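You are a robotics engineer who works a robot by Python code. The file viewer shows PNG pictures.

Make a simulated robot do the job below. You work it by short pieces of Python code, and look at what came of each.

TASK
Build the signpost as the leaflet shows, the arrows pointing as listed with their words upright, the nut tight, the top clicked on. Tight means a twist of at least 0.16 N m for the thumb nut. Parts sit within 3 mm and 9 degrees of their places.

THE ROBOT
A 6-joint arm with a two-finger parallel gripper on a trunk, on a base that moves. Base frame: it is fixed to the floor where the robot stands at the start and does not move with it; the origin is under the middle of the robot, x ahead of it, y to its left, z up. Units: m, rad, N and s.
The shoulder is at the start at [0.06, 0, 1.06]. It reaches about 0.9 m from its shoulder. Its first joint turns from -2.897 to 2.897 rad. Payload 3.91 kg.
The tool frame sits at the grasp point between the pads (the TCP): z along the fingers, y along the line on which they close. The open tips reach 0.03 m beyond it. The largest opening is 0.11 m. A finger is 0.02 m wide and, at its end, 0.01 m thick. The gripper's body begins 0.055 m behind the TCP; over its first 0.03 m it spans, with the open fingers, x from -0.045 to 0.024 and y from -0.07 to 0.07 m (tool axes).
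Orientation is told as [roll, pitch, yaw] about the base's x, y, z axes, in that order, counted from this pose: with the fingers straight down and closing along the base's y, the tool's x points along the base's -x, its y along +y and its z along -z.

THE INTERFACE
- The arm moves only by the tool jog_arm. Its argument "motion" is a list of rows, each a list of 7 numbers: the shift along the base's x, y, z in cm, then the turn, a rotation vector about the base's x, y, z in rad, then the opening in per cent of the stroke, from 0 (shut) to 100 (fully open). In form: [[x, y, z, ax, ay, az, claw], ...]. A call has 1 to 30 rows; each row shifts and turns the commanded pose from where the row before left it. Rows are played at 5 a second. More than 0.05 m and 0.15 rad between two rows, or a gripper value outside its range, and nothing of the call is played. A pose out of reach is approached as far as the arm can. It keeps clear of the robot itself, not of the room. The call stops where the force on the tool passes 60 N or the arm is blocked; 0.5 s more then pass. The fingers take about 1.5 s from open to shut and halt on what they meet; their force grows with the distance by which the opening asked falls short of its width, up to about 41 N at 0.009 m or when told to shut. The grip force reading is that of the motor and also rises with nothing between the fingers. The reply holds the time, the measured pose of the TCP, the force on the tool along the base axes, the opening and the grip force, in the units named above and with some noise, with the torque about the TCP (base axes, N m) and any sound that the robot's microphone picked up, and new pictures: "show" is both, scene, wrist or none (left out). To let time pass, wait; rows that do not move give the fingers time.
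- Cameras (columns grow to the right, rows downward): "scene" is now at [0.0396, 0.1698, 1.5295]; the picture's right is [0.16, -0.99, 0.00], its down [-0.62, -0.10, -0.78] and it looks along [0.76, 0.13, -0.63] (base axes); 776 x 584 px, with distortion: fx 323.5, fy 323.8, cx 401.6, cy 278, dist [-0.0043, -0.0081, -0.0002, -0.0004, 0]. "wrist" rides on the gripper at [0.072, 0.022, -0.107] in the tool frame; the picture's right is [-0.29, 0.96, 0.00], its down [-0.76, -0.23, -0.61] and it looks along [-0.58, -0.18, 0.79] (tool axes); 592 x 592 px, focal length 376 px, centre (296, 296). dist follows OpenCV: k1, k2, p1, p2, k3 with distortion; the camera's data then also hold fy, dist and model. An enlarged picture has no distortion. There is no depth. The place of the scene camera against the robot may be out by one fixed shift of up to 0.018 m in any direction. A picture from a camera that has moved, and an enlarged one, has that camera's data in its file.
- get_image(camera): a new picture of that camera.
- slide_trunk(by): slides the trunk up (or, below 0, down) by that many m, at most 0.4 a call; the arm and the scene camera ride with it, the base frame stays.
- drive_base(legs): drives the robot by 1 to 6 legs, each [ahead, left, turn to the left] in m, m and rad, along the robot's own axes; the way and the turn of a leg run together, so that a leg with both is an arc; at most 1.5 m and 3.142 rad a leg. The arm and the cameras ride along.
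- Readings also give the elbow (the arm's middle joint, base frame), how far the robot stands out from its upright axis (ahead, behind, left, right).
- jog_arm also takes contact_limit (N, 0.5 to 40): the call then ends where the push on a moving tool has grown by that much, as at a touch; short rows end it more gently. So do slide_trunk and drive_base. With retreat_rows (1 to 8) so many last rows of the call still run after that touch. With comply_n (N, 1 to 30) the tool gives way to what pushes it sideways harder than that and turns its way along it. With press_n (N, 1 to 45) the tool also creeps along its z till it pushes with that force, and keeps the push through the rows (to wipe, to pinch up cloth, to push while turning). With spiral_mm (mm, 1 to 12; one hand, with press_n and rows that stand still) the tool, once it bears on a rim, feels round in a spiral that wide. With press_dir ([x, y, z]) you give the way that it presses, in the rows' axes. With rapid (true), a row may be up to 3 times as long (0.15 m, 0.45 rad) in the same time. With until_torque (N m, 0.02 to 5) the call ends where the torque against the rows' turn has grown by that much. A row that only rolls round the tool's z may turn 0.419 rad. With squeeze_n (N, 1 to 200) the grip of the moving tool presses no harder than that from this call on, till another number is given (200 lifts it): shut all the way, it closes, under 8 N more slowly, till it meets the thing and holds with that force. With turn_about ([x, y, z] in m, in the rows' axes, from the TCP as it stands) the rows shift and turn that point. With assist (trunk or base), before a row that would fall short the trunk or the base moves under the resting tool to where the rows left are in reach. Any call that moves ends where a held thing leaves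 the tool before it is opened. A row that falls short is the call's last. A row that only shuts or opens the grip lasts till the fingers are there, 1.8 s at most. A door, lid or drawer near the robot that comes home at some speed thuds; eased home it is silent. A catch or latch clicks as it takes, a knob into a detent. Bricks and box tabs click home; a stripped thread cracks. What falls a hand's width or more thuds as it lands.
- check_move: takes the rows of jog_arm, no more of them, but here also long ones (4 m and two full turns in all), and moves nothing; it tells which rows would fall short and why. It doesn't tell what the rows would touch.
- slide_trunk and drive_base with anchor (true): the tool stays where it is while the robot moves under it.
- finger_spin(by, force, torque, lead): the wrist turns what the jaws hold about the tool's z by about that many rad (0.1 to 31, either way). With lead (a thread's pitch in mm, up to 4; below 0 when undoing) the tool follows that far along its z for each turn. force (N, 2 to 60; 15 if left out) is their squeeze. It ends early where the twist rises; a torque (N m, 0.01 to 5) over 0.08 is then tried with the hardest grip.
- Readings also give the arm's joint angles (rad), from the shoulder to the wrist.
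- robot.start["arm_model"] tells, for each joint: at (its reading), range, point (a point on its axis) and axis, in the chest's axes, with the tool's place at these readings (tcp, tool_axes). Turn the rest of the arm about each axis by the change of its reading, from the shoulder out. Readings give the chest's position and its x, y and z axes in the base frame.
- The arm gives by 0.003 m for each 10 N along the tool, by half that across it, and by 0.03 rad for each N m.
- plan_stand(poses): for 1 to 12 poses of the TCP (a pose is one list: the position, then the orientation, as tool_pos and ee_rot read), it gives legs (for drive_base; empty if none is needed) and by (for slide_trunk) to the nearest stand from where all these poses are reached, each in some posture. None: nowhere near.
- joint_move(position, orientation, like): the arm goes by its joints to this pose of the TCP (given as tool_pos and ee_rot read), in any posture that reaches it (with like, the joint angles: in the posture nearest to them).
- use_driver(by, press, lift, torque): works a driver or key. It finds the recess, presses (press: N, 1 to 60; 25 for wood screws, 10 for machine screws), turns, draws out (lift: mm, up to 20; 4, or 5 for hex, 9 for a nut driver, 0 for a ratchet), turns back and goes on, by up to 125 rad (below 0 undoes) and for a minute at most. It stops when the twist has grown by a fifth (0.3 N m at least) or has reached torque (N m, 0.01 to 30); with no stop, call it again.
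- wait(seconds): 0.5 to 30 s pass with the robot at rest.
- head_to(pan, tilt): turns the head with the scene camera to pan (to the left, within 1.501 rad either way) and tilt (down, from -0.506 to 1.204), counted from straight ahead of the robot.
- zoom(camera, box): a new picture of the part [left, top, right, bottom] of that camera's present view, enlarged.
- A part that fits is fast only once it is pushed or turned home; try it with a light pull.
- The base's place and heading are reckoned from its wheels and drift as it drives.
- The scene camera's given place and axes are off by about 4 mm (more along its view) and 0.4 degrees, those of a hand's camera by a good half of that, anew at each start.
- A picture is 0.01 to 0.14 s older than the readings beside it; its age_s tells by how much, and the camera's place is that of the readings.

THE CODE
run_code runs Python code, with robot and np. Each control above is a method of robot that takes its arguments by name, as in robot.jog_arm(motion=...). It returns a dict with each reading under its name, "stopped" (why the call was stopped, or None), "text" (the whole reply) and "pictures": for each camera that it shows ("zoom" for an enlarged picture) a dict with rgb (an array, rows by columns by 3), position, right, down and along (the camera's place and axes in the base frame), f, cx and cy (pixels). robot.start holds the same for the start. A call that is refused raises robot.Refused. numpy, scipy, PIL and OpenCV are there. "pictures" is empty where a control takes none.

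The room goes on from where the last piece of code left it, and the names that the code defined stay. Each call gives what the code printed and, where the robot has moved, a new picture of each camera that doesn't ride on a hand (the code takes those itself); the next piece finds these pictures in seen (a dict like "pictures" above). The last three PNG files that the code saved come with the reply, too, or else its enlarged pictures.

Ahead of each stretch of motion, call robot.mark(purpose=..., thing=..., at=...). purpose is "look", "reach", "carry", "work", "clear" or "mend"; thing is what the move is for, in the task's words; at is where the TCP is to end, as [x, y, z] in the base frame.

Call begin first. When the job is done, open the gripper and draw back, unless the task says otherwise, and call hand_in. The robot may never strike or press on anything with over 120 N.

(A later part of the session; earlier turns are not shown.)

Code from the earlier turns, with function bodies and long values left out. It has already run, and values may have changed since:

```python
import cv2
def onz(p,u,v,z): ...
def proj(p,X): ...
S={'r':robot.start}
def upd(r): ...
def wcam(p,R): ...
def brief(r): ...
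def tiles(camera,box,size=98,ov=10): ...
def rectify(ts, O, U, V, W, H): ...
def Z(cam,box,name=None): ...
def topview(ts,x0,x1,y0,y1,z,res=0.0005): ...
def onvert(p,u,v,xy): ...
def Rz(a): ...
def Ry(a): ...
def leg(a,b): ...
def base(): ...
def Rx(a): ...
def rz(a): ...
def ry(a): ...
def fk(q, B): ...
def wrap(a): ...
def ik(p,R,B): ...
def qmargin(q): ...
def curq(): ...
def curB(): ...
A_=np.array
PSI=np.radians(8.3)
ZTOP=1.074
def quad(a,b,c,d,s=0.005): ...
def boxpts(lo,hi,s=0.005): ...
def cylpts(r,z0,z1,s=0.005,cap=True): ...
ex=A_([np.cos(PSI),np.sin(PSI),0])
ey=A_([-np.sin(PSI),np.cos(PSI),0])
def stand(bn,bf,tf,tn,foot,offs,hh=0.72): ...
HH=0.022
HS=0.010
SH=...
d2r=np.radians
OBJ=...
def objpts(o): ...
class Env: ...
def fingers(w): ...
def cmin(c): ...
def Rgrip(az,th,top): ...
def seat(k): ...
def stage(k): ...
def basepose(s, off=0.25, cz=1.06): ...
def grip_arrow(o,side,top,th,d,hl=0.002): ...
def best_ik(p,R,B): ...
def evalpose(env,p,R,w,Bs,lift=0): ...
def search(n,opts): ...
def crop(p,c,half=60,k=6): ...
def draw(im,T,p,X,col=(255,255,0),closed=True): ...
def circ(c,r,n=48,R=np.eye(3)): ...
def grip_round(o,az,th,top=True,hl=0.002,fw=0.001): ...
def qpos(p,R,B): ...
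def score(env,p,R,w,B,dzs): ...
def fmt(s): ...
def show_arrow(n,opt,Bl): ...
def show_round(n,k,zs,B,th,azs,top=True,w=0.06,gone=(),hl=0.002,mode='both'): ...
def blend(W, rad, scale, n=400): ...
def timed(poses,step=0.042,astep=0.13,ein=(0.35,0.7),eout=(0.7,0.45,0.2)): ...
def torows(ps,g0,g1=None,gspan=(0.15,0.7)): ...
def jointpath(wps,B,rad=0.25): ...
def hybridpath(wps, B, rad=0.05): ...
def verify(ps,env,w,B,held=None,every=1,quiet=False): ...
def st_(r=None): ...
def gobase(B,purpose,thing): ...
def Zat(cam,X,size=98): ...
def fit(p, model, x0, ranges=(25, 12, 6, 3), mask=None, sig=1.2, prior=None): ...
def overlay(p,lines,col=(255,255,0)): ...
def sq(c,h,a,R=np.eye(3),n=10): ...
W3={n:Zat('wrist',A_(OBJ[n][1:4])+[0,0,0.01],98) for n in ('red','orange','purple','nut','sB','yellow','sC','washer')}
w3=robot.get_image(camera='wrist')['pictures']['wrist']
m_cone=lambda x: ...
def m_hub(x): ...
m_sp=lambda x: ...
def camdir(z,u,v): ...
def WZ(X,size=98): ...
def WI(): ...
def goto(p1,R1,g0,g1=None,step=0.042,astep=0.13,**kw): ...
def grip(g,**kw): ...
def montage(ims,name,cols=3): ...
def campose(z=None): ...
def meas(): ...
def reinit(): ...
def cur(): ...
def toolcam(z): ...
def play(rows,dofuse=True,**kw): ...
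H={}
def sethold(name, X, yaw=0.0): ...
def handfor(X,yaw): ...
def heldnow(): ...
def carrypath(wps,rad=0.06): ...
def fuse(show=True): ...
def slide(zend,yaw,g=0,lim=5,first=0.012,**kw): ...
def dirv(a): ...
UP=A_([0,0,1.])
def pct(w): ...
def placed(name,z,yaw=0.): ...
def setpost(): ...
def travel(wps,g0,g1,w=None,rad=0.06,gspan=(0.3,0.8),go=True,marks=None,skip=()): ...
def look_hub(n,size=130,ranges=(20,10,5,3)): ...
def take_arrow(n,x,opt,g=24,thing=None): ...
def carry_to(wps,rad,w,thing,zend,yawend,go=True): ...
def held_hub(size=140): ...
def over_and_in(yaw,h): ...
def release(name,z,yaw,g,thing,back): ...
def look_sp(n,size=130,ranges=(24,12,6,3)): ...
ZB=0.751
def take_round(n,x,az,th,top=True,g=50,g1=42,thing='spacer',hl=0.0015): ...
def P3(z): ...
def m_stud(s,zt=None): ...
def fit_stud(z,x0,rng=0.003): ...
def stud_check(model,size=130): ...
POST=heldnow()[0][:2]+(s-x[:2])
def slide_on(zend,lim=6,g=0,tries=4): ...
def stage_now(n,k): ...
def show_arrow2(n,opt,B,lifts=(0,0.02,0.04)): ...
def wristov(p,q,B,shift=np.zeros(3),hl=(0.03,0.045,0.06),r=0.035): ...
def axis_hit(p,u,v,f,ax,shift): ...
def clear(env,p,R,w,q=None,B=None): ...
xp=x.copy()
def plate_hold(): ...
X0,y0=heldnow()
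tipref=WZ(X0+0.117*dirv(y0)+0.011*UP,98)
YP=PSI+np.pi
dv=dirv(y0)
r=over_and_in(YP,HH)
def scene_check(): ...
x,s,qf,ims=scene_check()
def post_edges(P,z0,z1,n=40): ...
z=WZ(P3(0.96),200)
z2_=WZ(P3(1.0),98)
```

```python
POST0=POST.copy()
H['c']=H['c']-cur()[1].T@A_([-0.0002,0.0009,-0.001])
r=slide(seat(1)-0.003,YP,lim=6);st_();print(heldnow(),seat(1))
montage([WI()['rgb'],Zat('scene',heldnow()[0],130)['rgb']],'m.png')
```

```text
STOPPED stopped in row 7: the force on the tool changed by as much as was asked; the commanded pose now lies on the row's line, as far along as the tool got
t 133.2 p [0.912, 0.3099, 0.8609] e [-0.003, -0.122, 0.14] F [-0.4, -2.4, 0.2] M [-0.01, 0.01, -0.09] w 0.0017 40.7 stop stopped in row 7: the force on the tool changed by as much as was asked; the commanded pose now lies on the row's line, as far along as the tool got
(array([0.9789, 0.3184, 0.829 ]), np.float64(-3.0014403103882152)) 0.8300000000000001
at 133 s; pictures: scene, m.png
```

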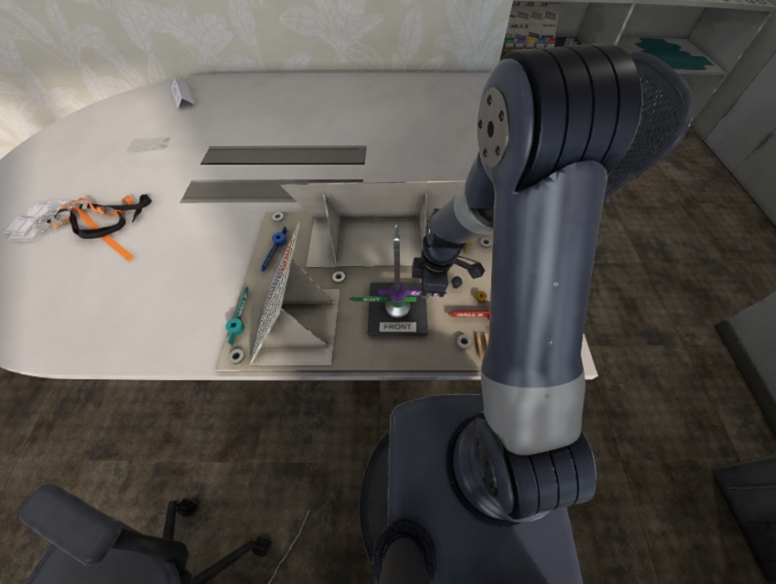

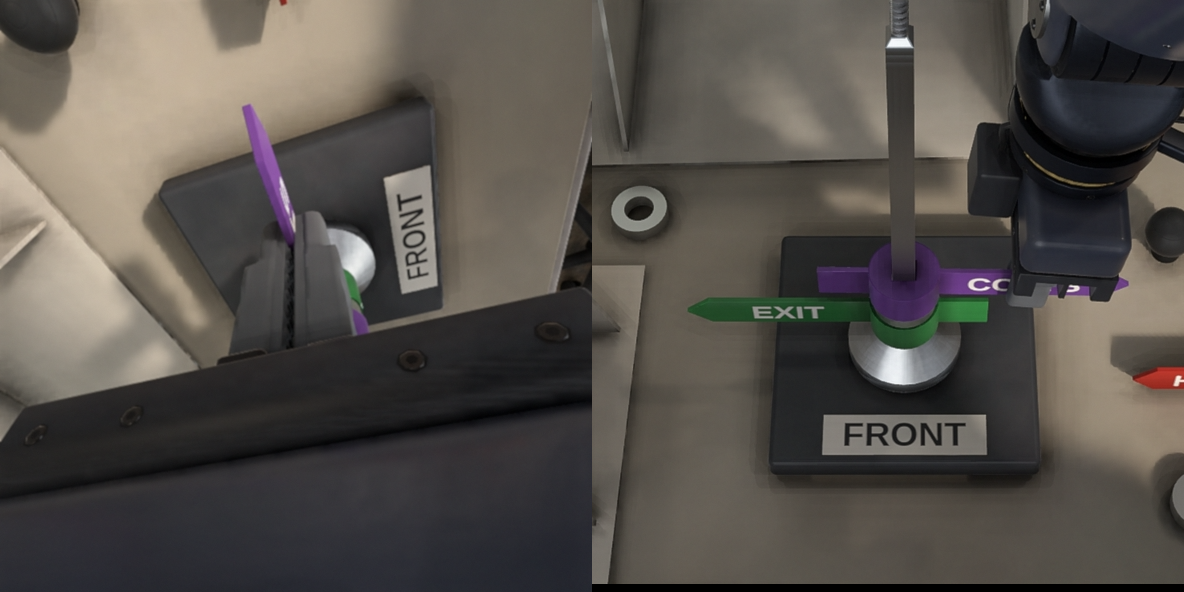

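```python
back=-0.035*ex+0.06*UP
p,R=release('purple',seat(1),YP,16,'purple COATS arrow',back)
OBJ['sB'][1:3]=[0.806,0.385]
AZ=d2r(-18);TH=d2r(50)
pg,Rg=grip_round(OBJ['sB'],AZ,TH);pre=pg+0.04*UP-0.008*dirv(AZ)
r=travel([(p+back,R),(pre+0.07*UP-0.0*ex-0.01*ey,Rg),(pre,Rg)],16,46,w=0.04,rad=0.05,marks=dict(purpose='reach',thing='spacer',at=pg.tolist()))
if r:
    x,qf,im=look_sp('sB');montage([WI()['rgb'],im,Zat('scene',[*POST,0.83],90)['rgb']],'m.png')
    print(clear(Env(OBJ,skip=('sB',)),*grip_round(['spacer',x[0],x[1],x[2]-HS,0],AZ,TH),0.046))
```

```text
margin 0.44 q5min 0.57 dq 0.10 {'body': (0.024, 'post', 0.0), 'cam': (0.06, '-', 0.0), 'fing': (0.018, 'purple', 0.0), 'arm': (0.039, 'post', 0.0)}
32 every row is in reach
  reading-tracked mm [2.1 0.4 0.6] mrad [-5.4  1.6  1.5]
t 141.6 p [0.7848, 0.3924, 0.8205] e [0.007, 0.873, 2.834] F [0.0, -0.9, 0.1] M [0.01, -0.01, -0.02] w 0.0503 0.1 stop None
sB [0.8033 0.3853 0.7616] q 0.9895833333333334 moved [-2.7  0.3  0.6]
{'body': (0.02182497814279782, 'orange'), 'cam': (0.06, '-'), 'fing': (0.008713518059188111, 'sticks'), 'arm': (0.06, '-')}
at 142 s; pictures: scene, m.png
```

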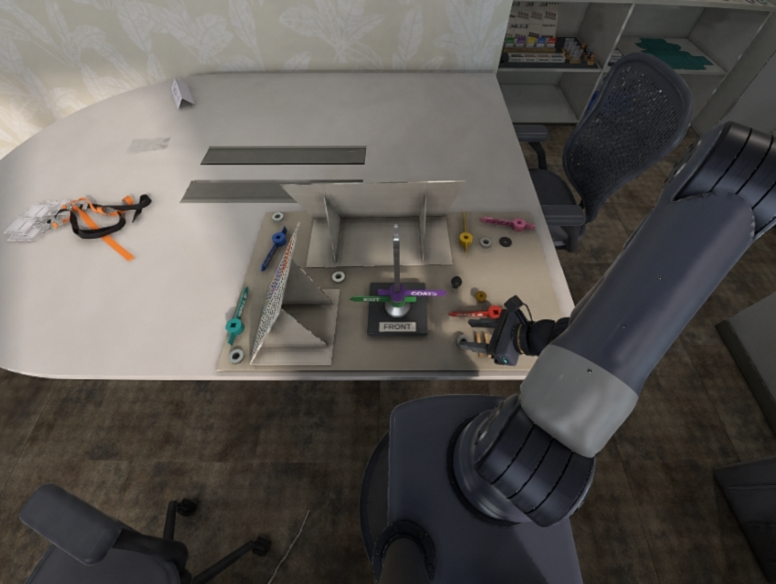

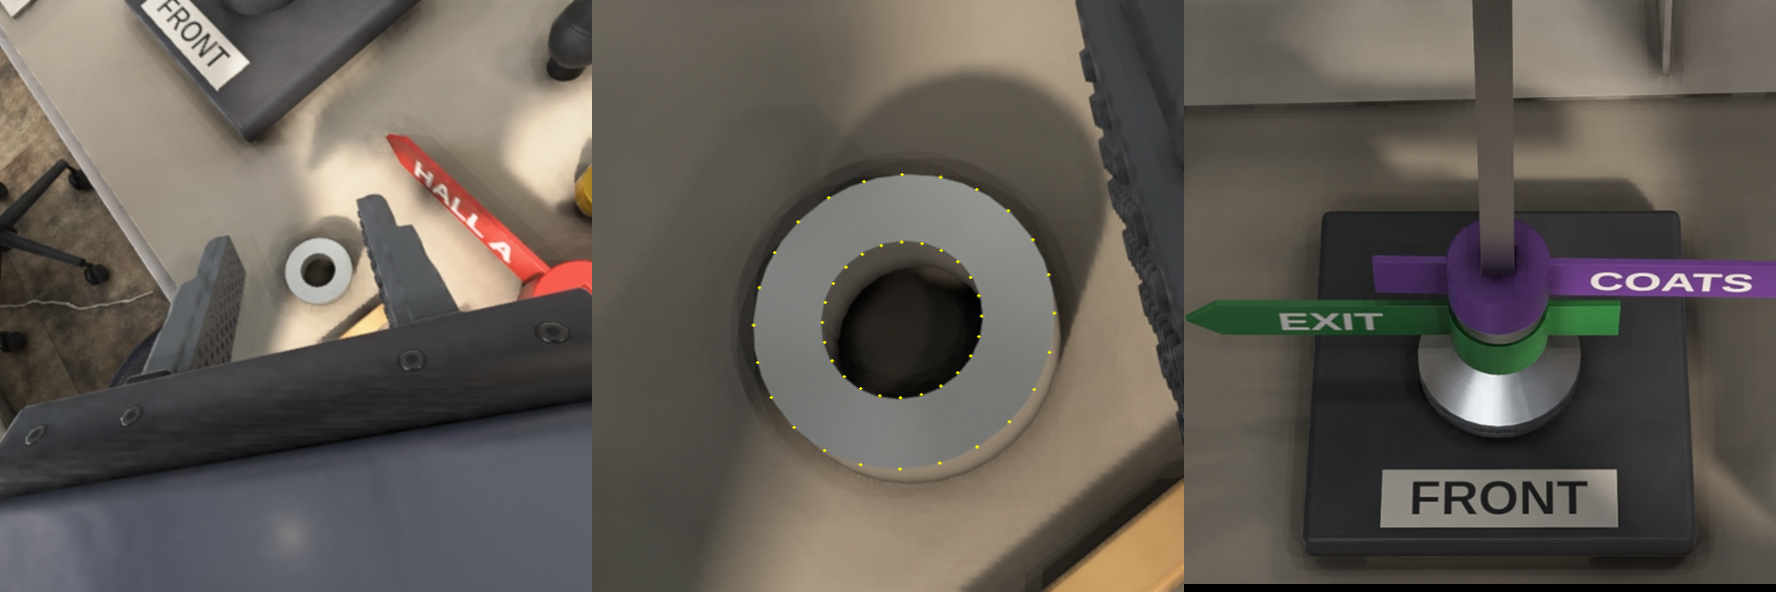

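```python
def seat_down(zseat,yaw,model,h,lim=7):
    global POST
    r=over_and_in(yaw,h)
    if r['stopped']: return [WI()['rgb']]
    x,s,qf,qs,ims=stud_check(model)
    if qf<0.45 or np.linalg.norm(s-x[:2])>0.0022: print('CHECK BY EYE');S['xs']=(x,s);return ims
    POST=heldnow()[0][:2]+(s-x[:2]);print('post',POST)
    r=slide(zseat-0.003,yaw,lim=lim);st_()
    slide_on(zseat-0.003,lim=lim,tries=1);print('seat',zseat)
    return [ims[0],WI()['rgb'],Zat('scene',heldnow()[0],110)['rgb']]
qf=take_round('sB',x,AZ,TH,g=46,g1=40)
if qf and qf>0.6:
    X0,y0=heldnow()
    r=carry_to([(X0+0.15*UP,y0),(P3(ZTOP+0.03)-0.09*ex+0.015*ey,PSI-0.1),(P3(ZTOP+0.025),PSI),(P3(ZTOP+0.006),PSI)],[0.07,0.08,0.02],0.034,'spacer',seat(1)+HH,PSI)
    if r: montage(seat_down(seat(1)+HH,PSI,m_sp,HS),'m.png')
```

```text
reading-tracked mm [ 0.2 -0.3 -0.1] mrad [6.4 1.  4.9]
t 143.6 p [0.7881, 0.3897, 0.7798] e [-0.012, 0.868, 2.825] F [-0.2, 0.0, 0.4] M [0.0, 0.04, 0.03] w 0.0446 0.0 stop None
t 144.4 p [0.7885, 0.3898, 0.78] e [-0.009, 0.87, 2.823] F [0.3, 1.5, 1.0] M [0.03, 0.02, 0.02] w 0.0321 40.8 stop None
sB [0.8041 0.3851 0.7616] q 0.90625 moved [ 0.8 -0.1  0. ]
[-0.0112  0.      0.0307]
margin 0.41 q5min 0.85 dq 0.19 {'body': (0.021, 'orange', 0.0), 'cam': (0.06, '-', 0.0), 'fing': (0.01, 'sticks', 0.0), 'arm': (0.06, '-', 0.07), 'held': (0.006, 'post', 0.93)}
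14 every row is in reach
  reading-tracked mm [-0.2  0.6  0.1] mrad [-0.8 -1.5 -4.3]
t 147.8 p [0.9627, 0.3177, 1.1079] e [-0.007, 0.871, -3.002] F [0.1, -0.5, -1.2] M [0.0, 0.02, 0.01] w 0.0321 40.9 stop None
  reading-tracked mm [-0.9  0.1  0.7] mrad [-1.5 -1.4 -3.4]
t 148.9 p [0.9611, 0.3167, 1.0933] e [-0.007, 0.871, -3.0] F [-0.2, -0.2, -0.9] M [0.0, 0.0, 0.0] w 0.0321 40.9 stop None
part [0.9787 0.3195 1.0741] 0.71875 stud [0.9787 0.3191] 1.400999169054264 stud-part mm [-0.01 -0.34]
post [0.9786 0.3191]
STOPPED stopped in row 7: the force on the tool changed by as much as was asked; the commanded pose now lies on the row's line, as far along as the tool got
t 158.4 p [0.9634, 0.3164, 0.881] e [-0.007, 0.871, -3.002] F [0.0, 0.1, -1.6] M [-0.02, 0.02, 0.01] w 0.0321 40.7 stop stopped in row 7: the force on the tool changed by as much as was asked; the commanded pose now lies on the row's line, as far along as the tool got
held (array([0.9798, 0.3192, 0.8522]), np.float64(0.14013999039419206))
seat 0.8520000000000001
at 158 s; pictures: scene, m.png
```

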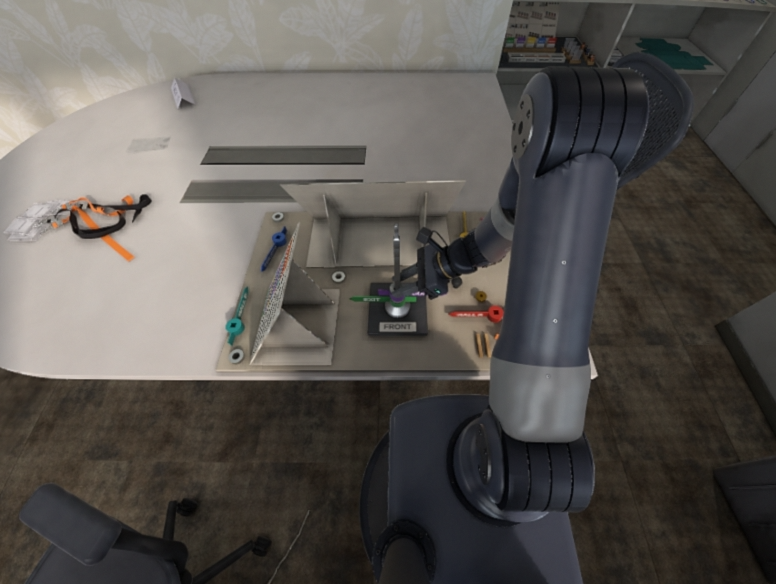

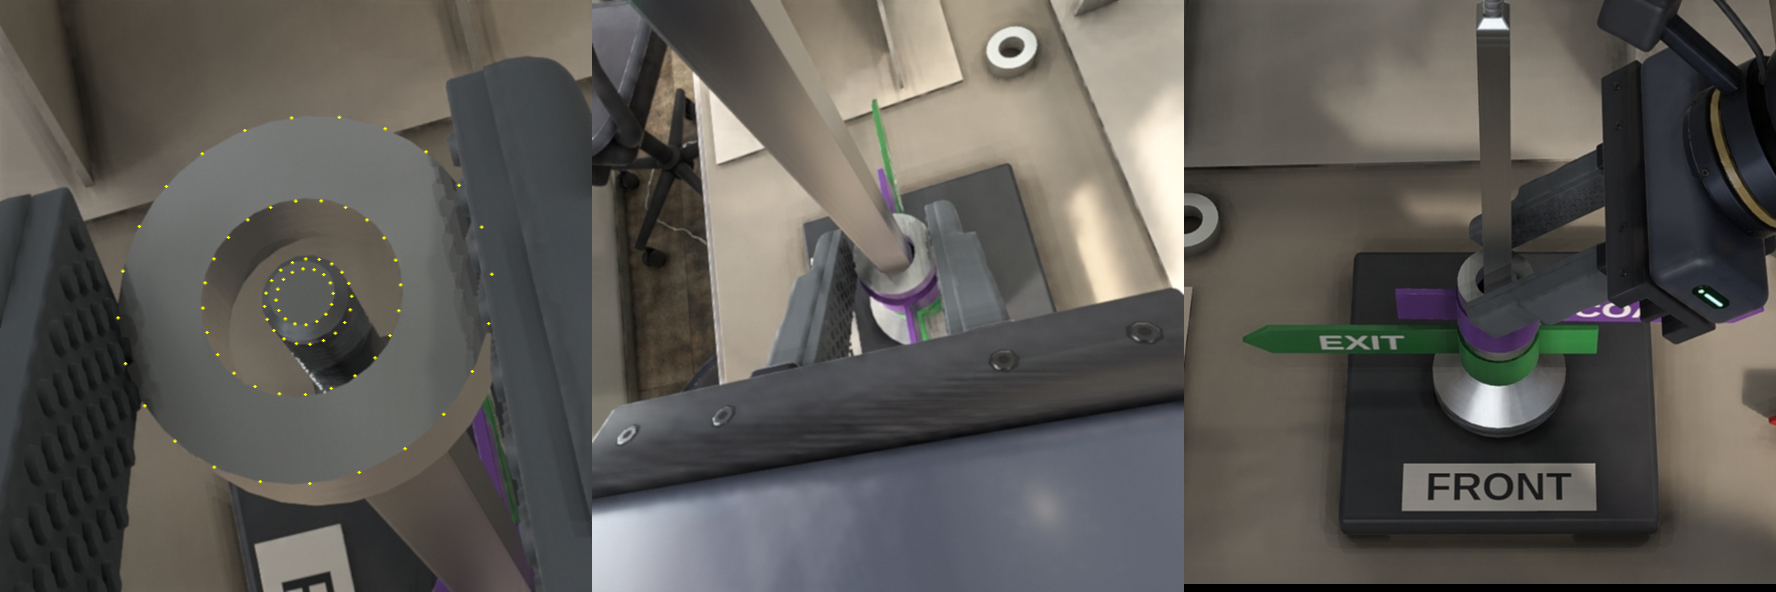

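```python
back=-0.06*ex+0.06*UP
p,R=release('sB',seat(1)+HH,0,44,'spacer',back)
r=goto(p+back,R,44);st_()
r=gobase(basepose(-0.35),'reach','yellow LIFTS arrow');S['scene']=r['pictures']['scene'];reinit()
xy,qf=fit(W3['yellow'],m_hub,[*onz(w3,526,45,0.773),d2r(-89)],ranges=(12,6,3));print('yellow earlier',onz(W3['yellow'],*proj(W3['yellow'],xy[:3])[0],0.7735),np.degrees(xy[3]),qf)
OBJ['yellow'][1:]=[*onz(W3['yellow'],*proj(W3['yellow'],xy[:3])[0],0.7735)[:2],ZB,xy[3]]
for o in [('tail',True,40,.03),('tail',True,36,.031),('tail',True,44,.03)]: show_arrow2('yellow',o,curB())
zs=Zat('scene',A_(OBJ['yellow'][1:4]),120);montage([overlay(zs,[circ(A_(OBJ['yellow'][1:4])+HH*UP,0.019)])],'m.png')
```

```text
reading-tracked mm [-1.4 -0.4 -0.9] mrad [ 1.5 -0.3  7.4]
t 160.4 p [0.9024, 0.3083, 0.94] e [-0.008, 0.871, -2.995] F [0.6, -0.5, 0.0] M [-0.02, 0.01, 0.0] w 0.0481 0.0 stop None
None [0.576, 0.6888, -1.429] [0.5733, 0.6885, 1.0605]
yellow earlier [0.8139 0.0605 0.7735] -84.7589288506404 1.0
yellow ('tail', True, 40, 0.03) | pick m0.74 q5 0.28 c0.025 body:knob [-121, 18, -39] f 0.027 sC | place m0.87 q5 0.64 c0.042 cam:post [-72, 37, -56]
yellow ('tail', True, 36, 0.031) | pick m0.96 q5 0.23 c0.030 body:knob [-103, 14, -57] f 0.027 sC | place m0.89 q5 0.61 c0.032 cam:post [-64, 35, -65]
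yellow ('tail', True, 44, 0.03) | pick m0.56 q5 0.36 c0.019 body:knob [-132, 23, -27] f 0.027 sC | place m0.85 q5 0.69 c0.052 cam:post [-79, 39, -49]
at 162 s; pictures: scene, m.png
```

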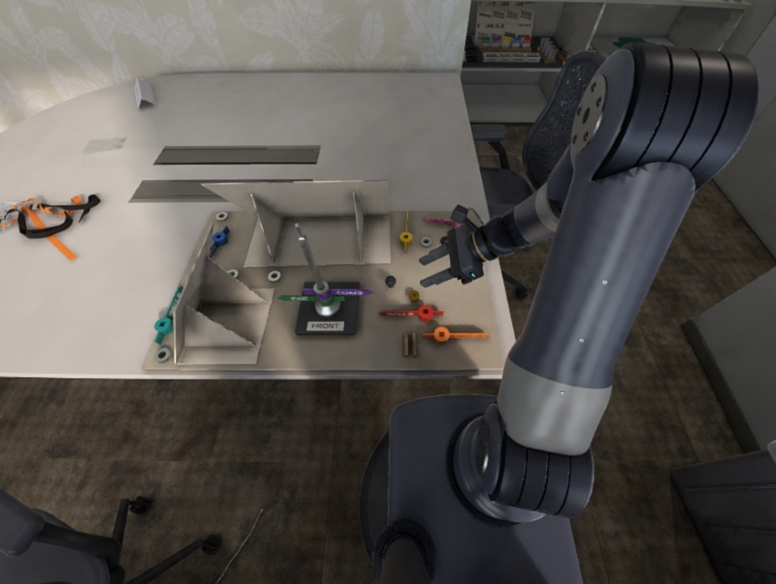

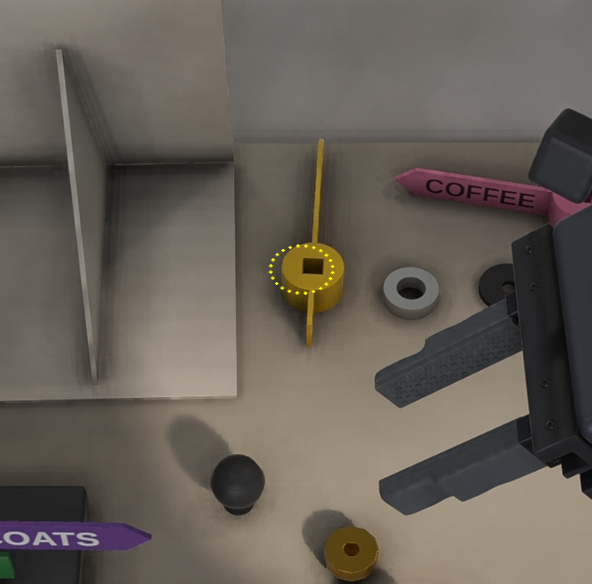

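```python
YO=('tail',True,d2r(40),0.030)
pg,Rg=grip_arrow(OBJ['yellow'],*YO);pre=pg+0.03*UP-0.012*dirv(OBJ['yellow'][4])
p,R=cur()
r=travel([(pre+0.05*UP+A_([-0.035,0.06,0]),Rg),(pre,Rg)],44,24,w=0.04,rad=0.05,marks=dict(purpose='reach',thing='yellow LIFTS arrow',at=pg.tolist()))
if r:
    x,qf,im=look_hub('yellow',ranges=(36,18,8,4,3));montage([WI()['rgb'],im],'m.png')
```

```text
margin 0.74 q5min 0.30 dq 0.12 {'body': (0.04, 'knob', 0.98), 'cam': (0.06, '-', 0.0), 'fing': (0.022, 'yellow', 0.98), 'arm': (0.06, '-', 0.0)}
41 every row is in reach
  reading-tracked mm [-1.3 -0.6  0.2] mrad [ 1.5  5.2 -2.8]
t 172.3 p [0.8066, 0.1212, 0.8134] e [0.005, 0.697, 1.663] F [-0.2, 0.0, 0.0] M [0.03, -0.03, 0.01] w 0.0264 0.1 stop None
yellow [ 0.8144  0.0607  0.7732 -1.4792] -84.75414482040756 q 0.9772727272727273 moved [0.5 0.2 0.2]
at 172 s; pictures: scene, m.png
```

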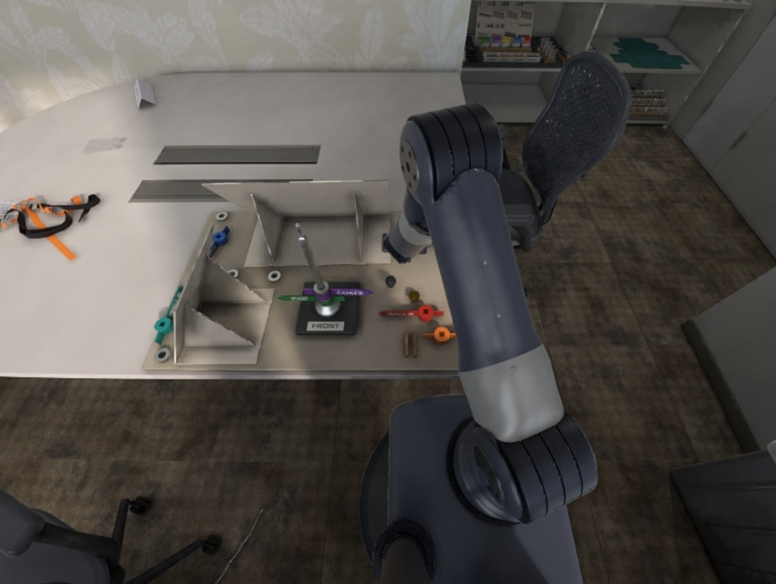

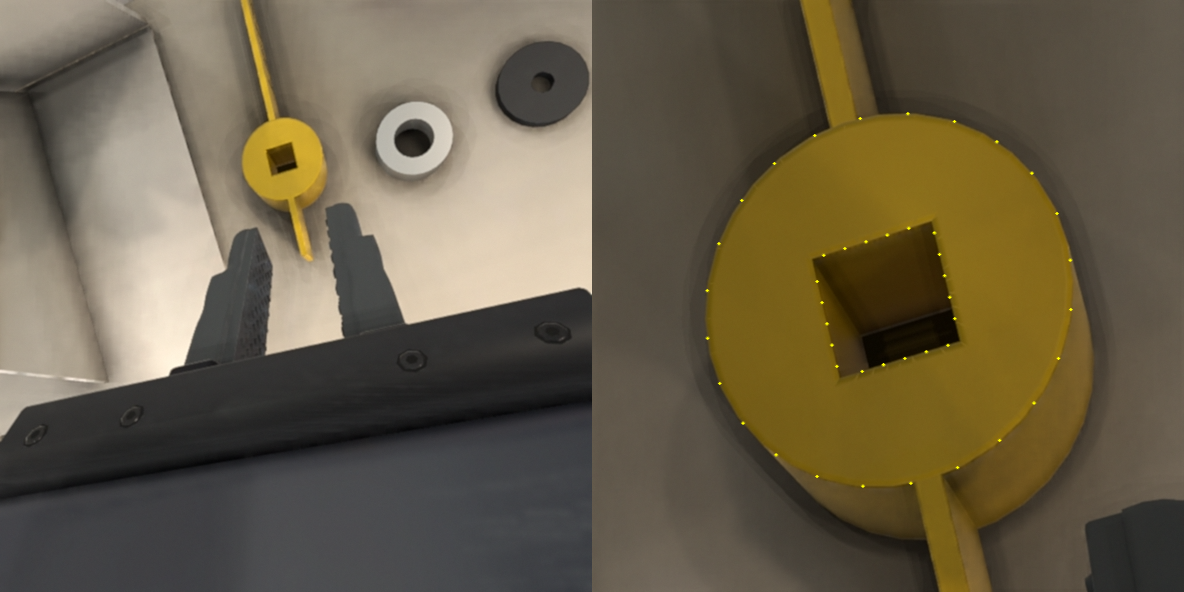

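```python
def look_stud():
    global POST
    z=WZ(P3(1.068),98);s,q=fit_stud(z,POST,0.005);print('stud',s,q,'moved',((s-POST)*1000).round(1));return s,q,overlay(z,m_stud(s))
YY=PSI-np.pi/2
if take_arrow('yellow',x,YO,thing='yellow LIFTS arrow'):
    fuse();x,qf,im=look_hub('yellow',140);sethold('yellow',x[:3]-HH*UP,x[3]);print(H['c'])
    X0,y0=heldnow()
    if qf>0.6:
        r=carry_to([(X0+0.03*UP,y0),(A_([0.785,0.17,0.89]),y0),(A_([0.82,0.30,1.07]),y0),(P3(ZTOP+0.014)+0.04*ey-0.03*ex,YY),(P3(ZTOP+0.012)+0.04*ey+0.012*ex,YY)],[0.03,0.08,0.08,0.02],0.003,'yellow LIFTS arrow',seat(2),YY)
        if r:
            x,qf,zh=held_hub();s,q,im=look_stud()
            montage([WI()['rgb'],overlay(zh,m_hub(x)),im],'m.png')
```

```text
reading-tracked mm [-0.7 -0.4  0.2] mrad [-2.4 -1.  -1.3]
t 174.0 p [0.8093, 0.1092, 0.783] e [-0.001, 0.7, 1.66] F [-0.2, 0.1, 0.2] M [0.01, -0.01, 0.01] w 0.0194 0.0 stop None
t 174.7 p [0.8086, 0.1102, 0.7814] e [0.0, 0.698, 1.66] F [-0.2, 0.3, 0.2] M [0.01, 0.0, 0.0] w 0.0017 41.1 stop None
  reading-tracked mm [-0.9  0.4 -1. ] mrad [ 1.8  1.1 -0.2]
yellow [ 0.8136  0.0607  0.7735 -1.4886] -85.2895566031033 q 0.9659090909090909 moved [-0.8 -0.   0.3]
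[0.0178 0.0003 0.0554]
margin 0.61 q5min 0.29 dq 0.25 {'body': (0.025, 'knob', 0.0), 'cam': (0.06, '-', 0.0), 'fing': (0.037, 'sC', 0.0), 'arm': (0.06, '-', 0.11), 'held': (0.013, 'post', 0.89)}
17 every row is in reach
  reading-tracked mm [ 1.1  1.3 -0.2] mrad [-1.  -0.7 -0.6]
t 178.6 p [0.9783, 0.4101, 1.1173] e [-0.002, 0.7, 1.722] F [0.1, -0.4, -0.3] M [-0.02, 0.04, 0.02] w 0.0017 41.1 stop None
held hub moved mm [ 0.  -0.1  0. ] deg -0.07 q 0.9886363636363636
stud [0.9783 0.3197] 1.3360765376535388 moved [-0.3  0.6]
at 179 s; pictures: scene, m.png
```

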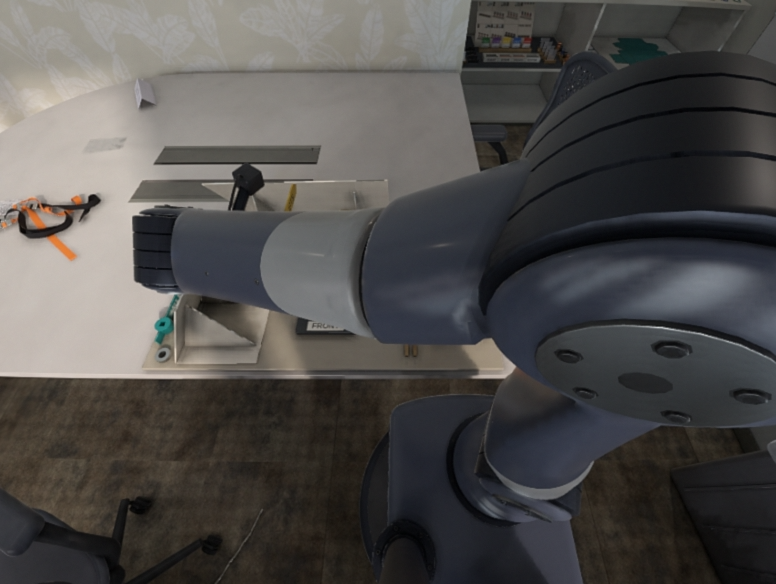

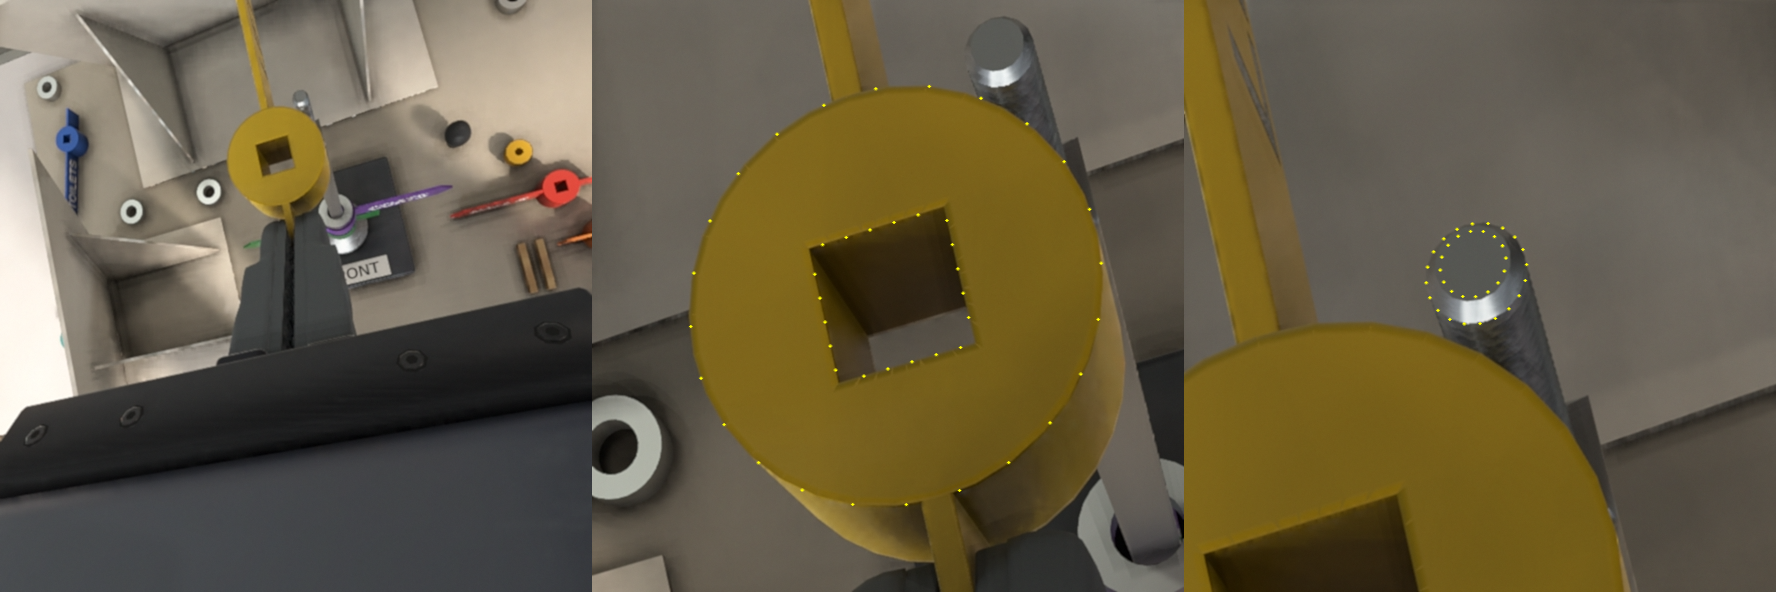

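```python
wi=WI()
for n,(u,v) in dict(sD=(208,191),sE=(132,211),sF=(48,86)).items():
    X=onz(wi,u,v,ZB+HS);z=WZ(X,98);xx,q=fit(z,lambda a:m_sp([a[0],a[1],ZB+HS]),X[:2],ranges=(10,5,3));print(n,xx,q,OBJ[n][1:3]);OBJ[n][1:3]=list(xx)
X=onz(wi,67,138,ZB+HH);z=WZ(X,98);xx,q=fit(z,lambda a:m_hub([a[0],a[1],ZB+HH,a[2]]),[X[0],X[1],d2r(84)],ranges=(10,5,3));print('blue',xx,np.degrees(xx[2]),q,OBJ['blue'])
if q>0.6: OBJ['blue'][1:]=[xx[0],xx[1],ZB,xx[2]]
print('gusset ends',[onz(wi,u,v,0.752) for u,v in [(193,161),(369,100),(222,251),(437,89),(143,187),(219,218)]])
POST=s.copy()
montage(seat_down(seat(2),YY,m_hub,HH),'m.png')
```

```text
sD [1.1582 0.2465] 1.0 [1.158, 0.244]
sE [1.2783 0.2595] 1.0 [1.279, 0.256]
sF [1.4089 0.0511] 1.0 [1.404, 0.046]
blue [1.3682 0.1434 1.4889] 85.30640220428734 0.9886363636363636 ['arrow', 1.363, 0.141, 0.751, np.float64(1.4713125594312197)]
gusset ends [array([1.1825, 0.1962, 0.752 ]), array([0.9322, 0.1527, 0.752 ]), array([1.1481, 0.329 , 0.752 ]), array([0.8477, 0.1539, 0.752 ]), array([1.2631, 0.2228, 0.752 ]), array([1.1493, 0.2824, 0.752 ])]
  reading-tracked mm [0.2 0.1 0.9] mrad [-2.3 -0.7  0.1]
t 181.3 p [0.9716, 0.3686, 1.0841] e [-0.001, 0.7, 1.723] F [-0.5, -0.1, -0.3] M [0.01, 0.01, 0.02] w 0.0017 41.3 stop None
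part [ 0.9785  0.3195  1.0742 -1.4226] 0.9772727272727273 stud [0.979  0.3204] 1.467698716428778 stud-part mm [0.58 0.9 ]
post [0.979  0.3206]
  reading-tracked mm [ 0.1 -1.6  2. ] mrad [-5.  -1.9 -0.5]
t 189.5 p [0.9715, 0.3679, 0.8921] e [-0.002, 0.708, 1.721] F [0.0, -0.8, 2.0] M [-0.11, 0.0, 0.01] w 0.0017 41.1 stop None
held (array([0.979 , 0.3201, 0.8597]), np.float64(-1.4262628901520782))
seat 0.8620000000000001
at 190 s; pictures: scene, m.png
```

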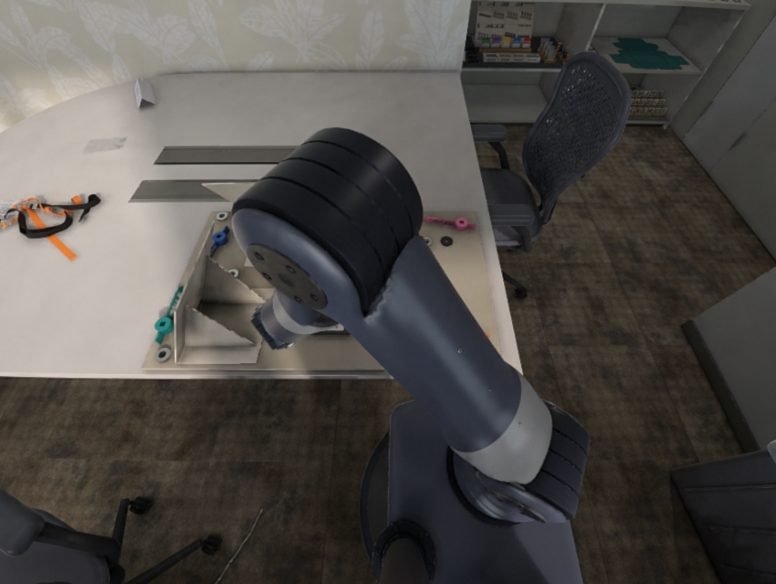

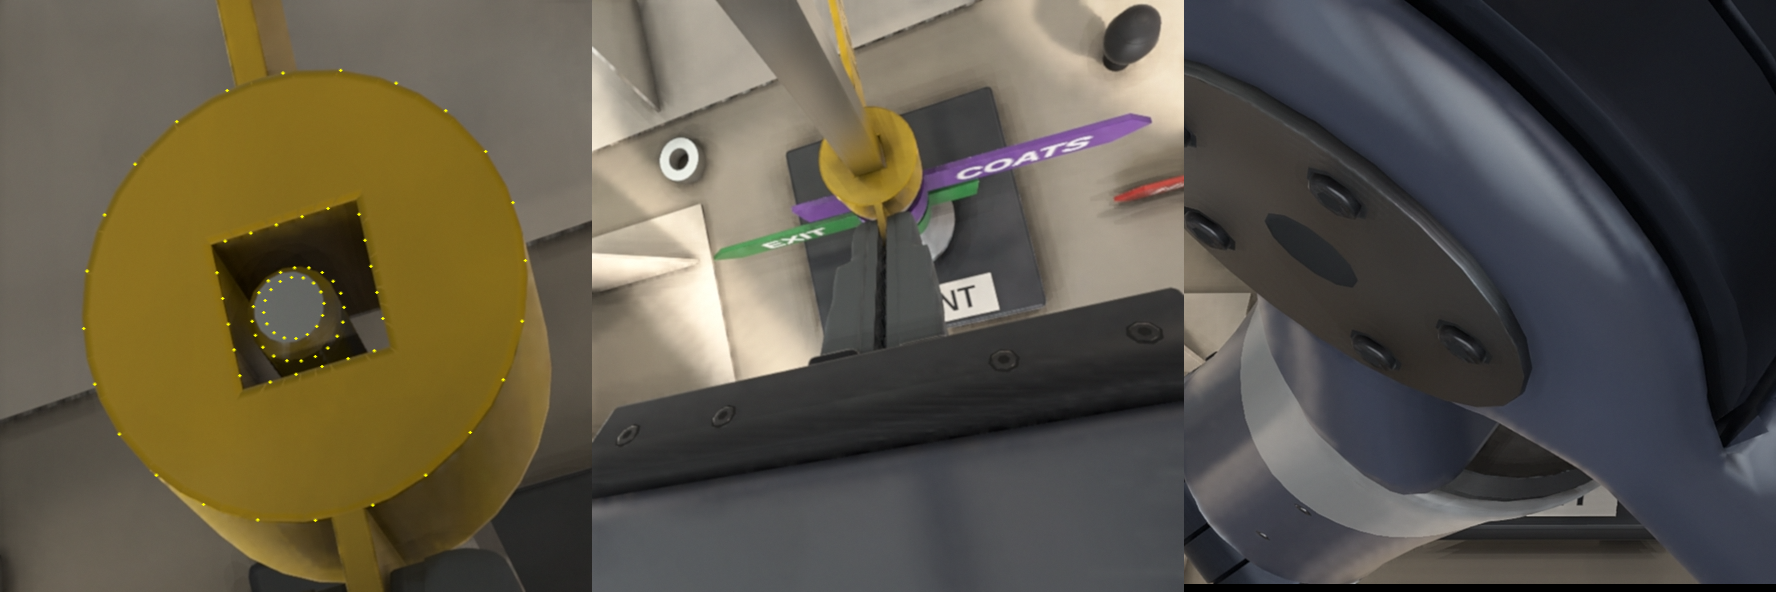

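```python
def show_round2(n,zs,B,th,azp,azs,top=True,w=0.05,lifts=(0,.04,.08)):
    env=Env(OBJ,skip=(n,));tgt=[OBJ[n][0],*POST,zs,0]
    for az in azp:
        p1,R1=grip_round(OBJ[n],d2r(az),d2r(th),top);print(n,th,'pick',az,fmt(score(env,p1,R1,w,B,lifts)),'f%.3f %s'%clear(env,p1,R1,w)['fing'])
    for az in azs:
        p2,R2=grip_round(tgt,d2r(az),d2r(th),top);print(n,th,'place',az,fmt(score(env,p2,R2,w,B,np.linspace(0,1.09-zs,6))))
back=0.05*ey+0.05*UP
p,R=release('yellow',seat(2),YY,16,'yellow LIFTS arrow',back)
show_round2('sC',seat(2)+HH,curB(),50,[-115,-105,-98],[-100,-90,-82])
AZ=d2r(-105);TH=d2r(50)
pg,Rg=grip_round(OBJ['sC'],AZ,TH);pre=pg+0.04*UP-0.012*dirv(AZ)
r=travel([(p+back,R),(p+back-0.14*ex+0.02*UP,R),(pre+0.05*UP+0.05*ey,Rg),(pre,Rg)],16,46,w=0.04,rad=0.06,marks=dict(purpose='reach',thing='spacer',at=pg.tolist()))
if r:
    x,qf,im=look_sp('sC');montage([WI()['rgb'],im,Zat('scene',[*POST,0.85],100)['rgb']],'m.png')
```

```text
sC 50 pick -115 m0.84 q5 0.68 c0.026 body:leaflet [-93, 39, -43] f0.017 washer
sC 50 pick -105 m0.87 q5 0.55 c0.030 body:board [-110, 34, -35] f0.014 washer
sC 50 pick -98 m0.69 q5 0.48 c0.030 body:board [-124, 31, -28] f0.012 washer
sC 50 place -100 m0.77 q5 0.97 c0.033 cam:post [-67, 56, -50]
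sC 50 place -90 m0.93 q5 0.84 c0.032 cam:post [-76, 48, -49]
sC 50 place -82 m0.88 q5 0.74 c0.031 cam:post [-85, 42, -46]
margin 0.44 q5min 0.57 dq 0.15 {'body': (0.06, '-', 0.0), 'cam': (0.043, 'post', 0.0), 'fing': (0.011, 'yellow', 0.0), 'arm': (0.06, '-', 0.0)}
16 every row is in reach
  reading-tracked mm [-0.6  0.7 -0.6] mrad [ 9.2 -5.1  2.4]
t 194.6 p [0.7599, 0.0845, 0.8194] e [-0.006, 0.863, 1.308] F [0.2, -0.2, -0.7] M [-0.01, 0.02, 0.0] w 0.0508 0.1 stop None
sC [0.7531 0.0592 0.7623] q 1.0 moved [-0.2  2.1  1.3]
at 195 s; pictures: scene, m.png
```

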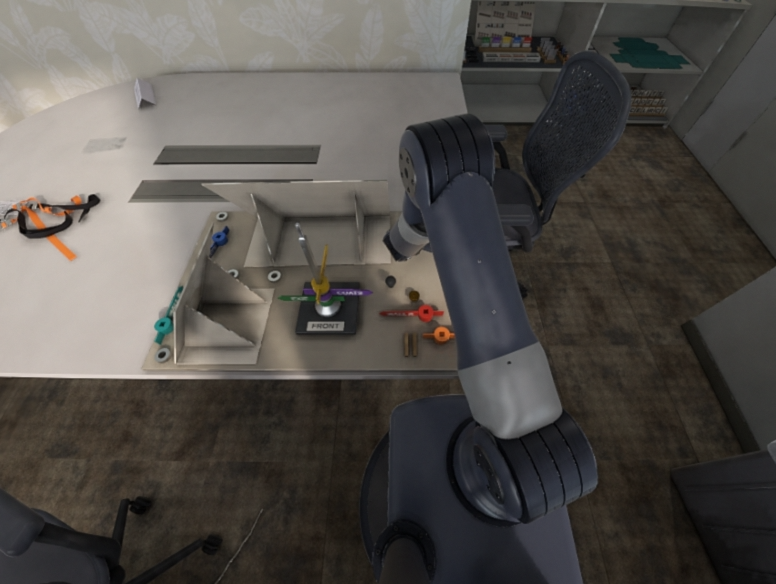

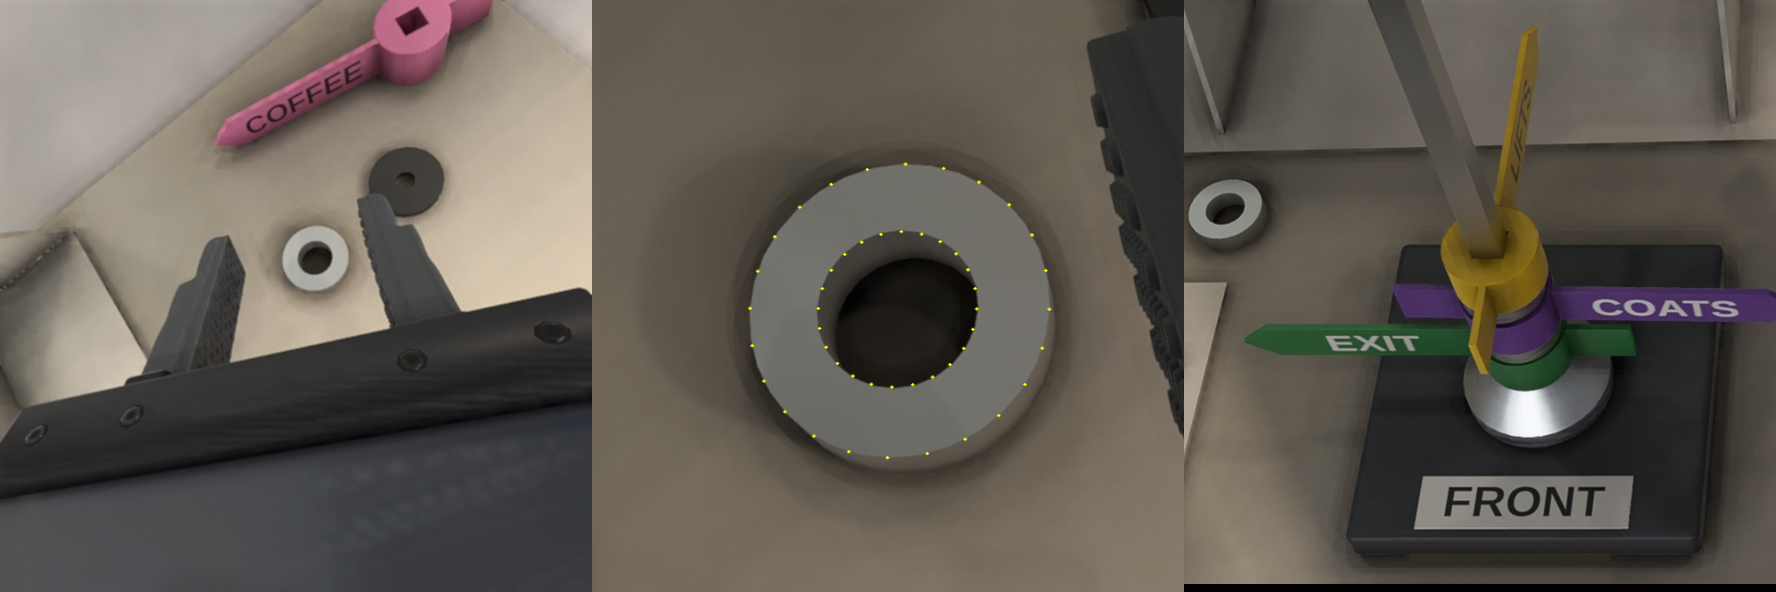

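```python
wi=WI();X=onz(wi,411,21,ZB+HH);tp=onz(wi,216,146,ZB+0.011);print('pink',X,np.degrees(np.arctan2(*(tp-X)[[1,0]])),OBJ['pink'],'washer',onz(wi,405,179,ZB+0.004))
OBJ['pink'][1:]=[X[0],X[1],ZB,np.arctan2(*(tp-X)[[1,0]])]
qf=take_round('sC',x,AZ,TH,g=46,g1=40)
YS=d2r(-90)
if qf and qf>0.6:
    X0,y0=heldnow()
    r=carry_to([(X0+0.04*UP,y0),(A_([0.77,0.19,0.93]),y0),(P3(ZTOP+0.03)-0.10*ex+0.01*ey,YS),(P3(ZTOP+0.025),YS),(P3(ZTOP+0.006),YS)],[0.03,0.08,0.08,0.02],0.034,'spacer',seat(2)+HH,YS)
    if r: montage(seat_down(seat(2)+HH,YS,m_sp,HS),'m.png')
```

```text
pink [ 0.6537 -0.0242  0.773 ] -2.6441807518446767 ['arrow', 0.653, -0.0185, 0.751, np.float64(-0.06981317007977318)] washer [0.6929 0.0424 0.755 ]
  reading-tracked mm [ 0.   0.4 -1.7] mrad [3.6 6.5 1.4]
t 196.6 p [0.7567, 0.0748, 0.7791] e [0.011, 0.87, 1.318] F [0.1, 0.0, -0.1] M [0.02, 0.01, -0.03] w 0.0443 0.0 stop None
t 197.2 p [0.7569, 0.0745, 0.7791] e [0.0, 0.874, 1.312] F [-0.3, -0.3, 0.6] M [-0.01, 0.07, -0.01] w 0.0323 41.0 stop None
sC [0.7531 0.0595 0.7624] q 0.7604166666666666 moved [-0.1  0.3  0.1]
[-0.0115 -0.      0.0298]
margin 0.73 q5min 0.58 dq 0.11 {'body': (0.031, 'board', 0.0), 'cam': (0.06, '-', 0.0), 'fing': (0.015, 'post', 0.94), 'arm': (0.06, '-', 0.17), 'held': (0.006, 'post', 0.94)}
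17 every row is in reach
  reading-tracked mm [0.5 1.9 0.6] mrad [-5.9 -3.4 -1.8]
t 201.2 p [0.979, 0.3376, 1.1084] e [0.005, 0.878, 1.575] F [-0.2, -0.1, 0.6] M [0.01, -0.01, -0.01] w 0.0323 41.0 stop None
  reading-tracked mm [-0.3  0.5  0.2] mrad [ 1.4 -0.5  6.6]
t 202.4 p [0.9792, 0.3368, 1.0924] e [0.009, 0.87, 1.586] F [0.4, 0.4, 0.3] M [-0.02, 0.03, -0.05] w 0.0323 41.3 stop None
part [0.9791 0.3205 1.0738] 0.65625 stud [0.9791 0.3202] 1.515342508539132 stud-part mm [-0.06 -0.36]
post [0.979  0.3203]
  reading-tracked mm [0.3 0.4 1.9] mrad [-5.1  0.  -4.1]
t 210.2 p [0.9795, 0.3362, 0.9107] e [0.01, 0.877, 1.576] F [0.9, -0.6, 6.0] M [-0.2, -0.03, 0.04] w 0.0323 40.9 stop None
held (array([0.979 , 0.3203, 0.8815]), np.float64(-1.574927546086067))
seat 0.8840000000000001
at 210 s; pictures: scene, m.png
```

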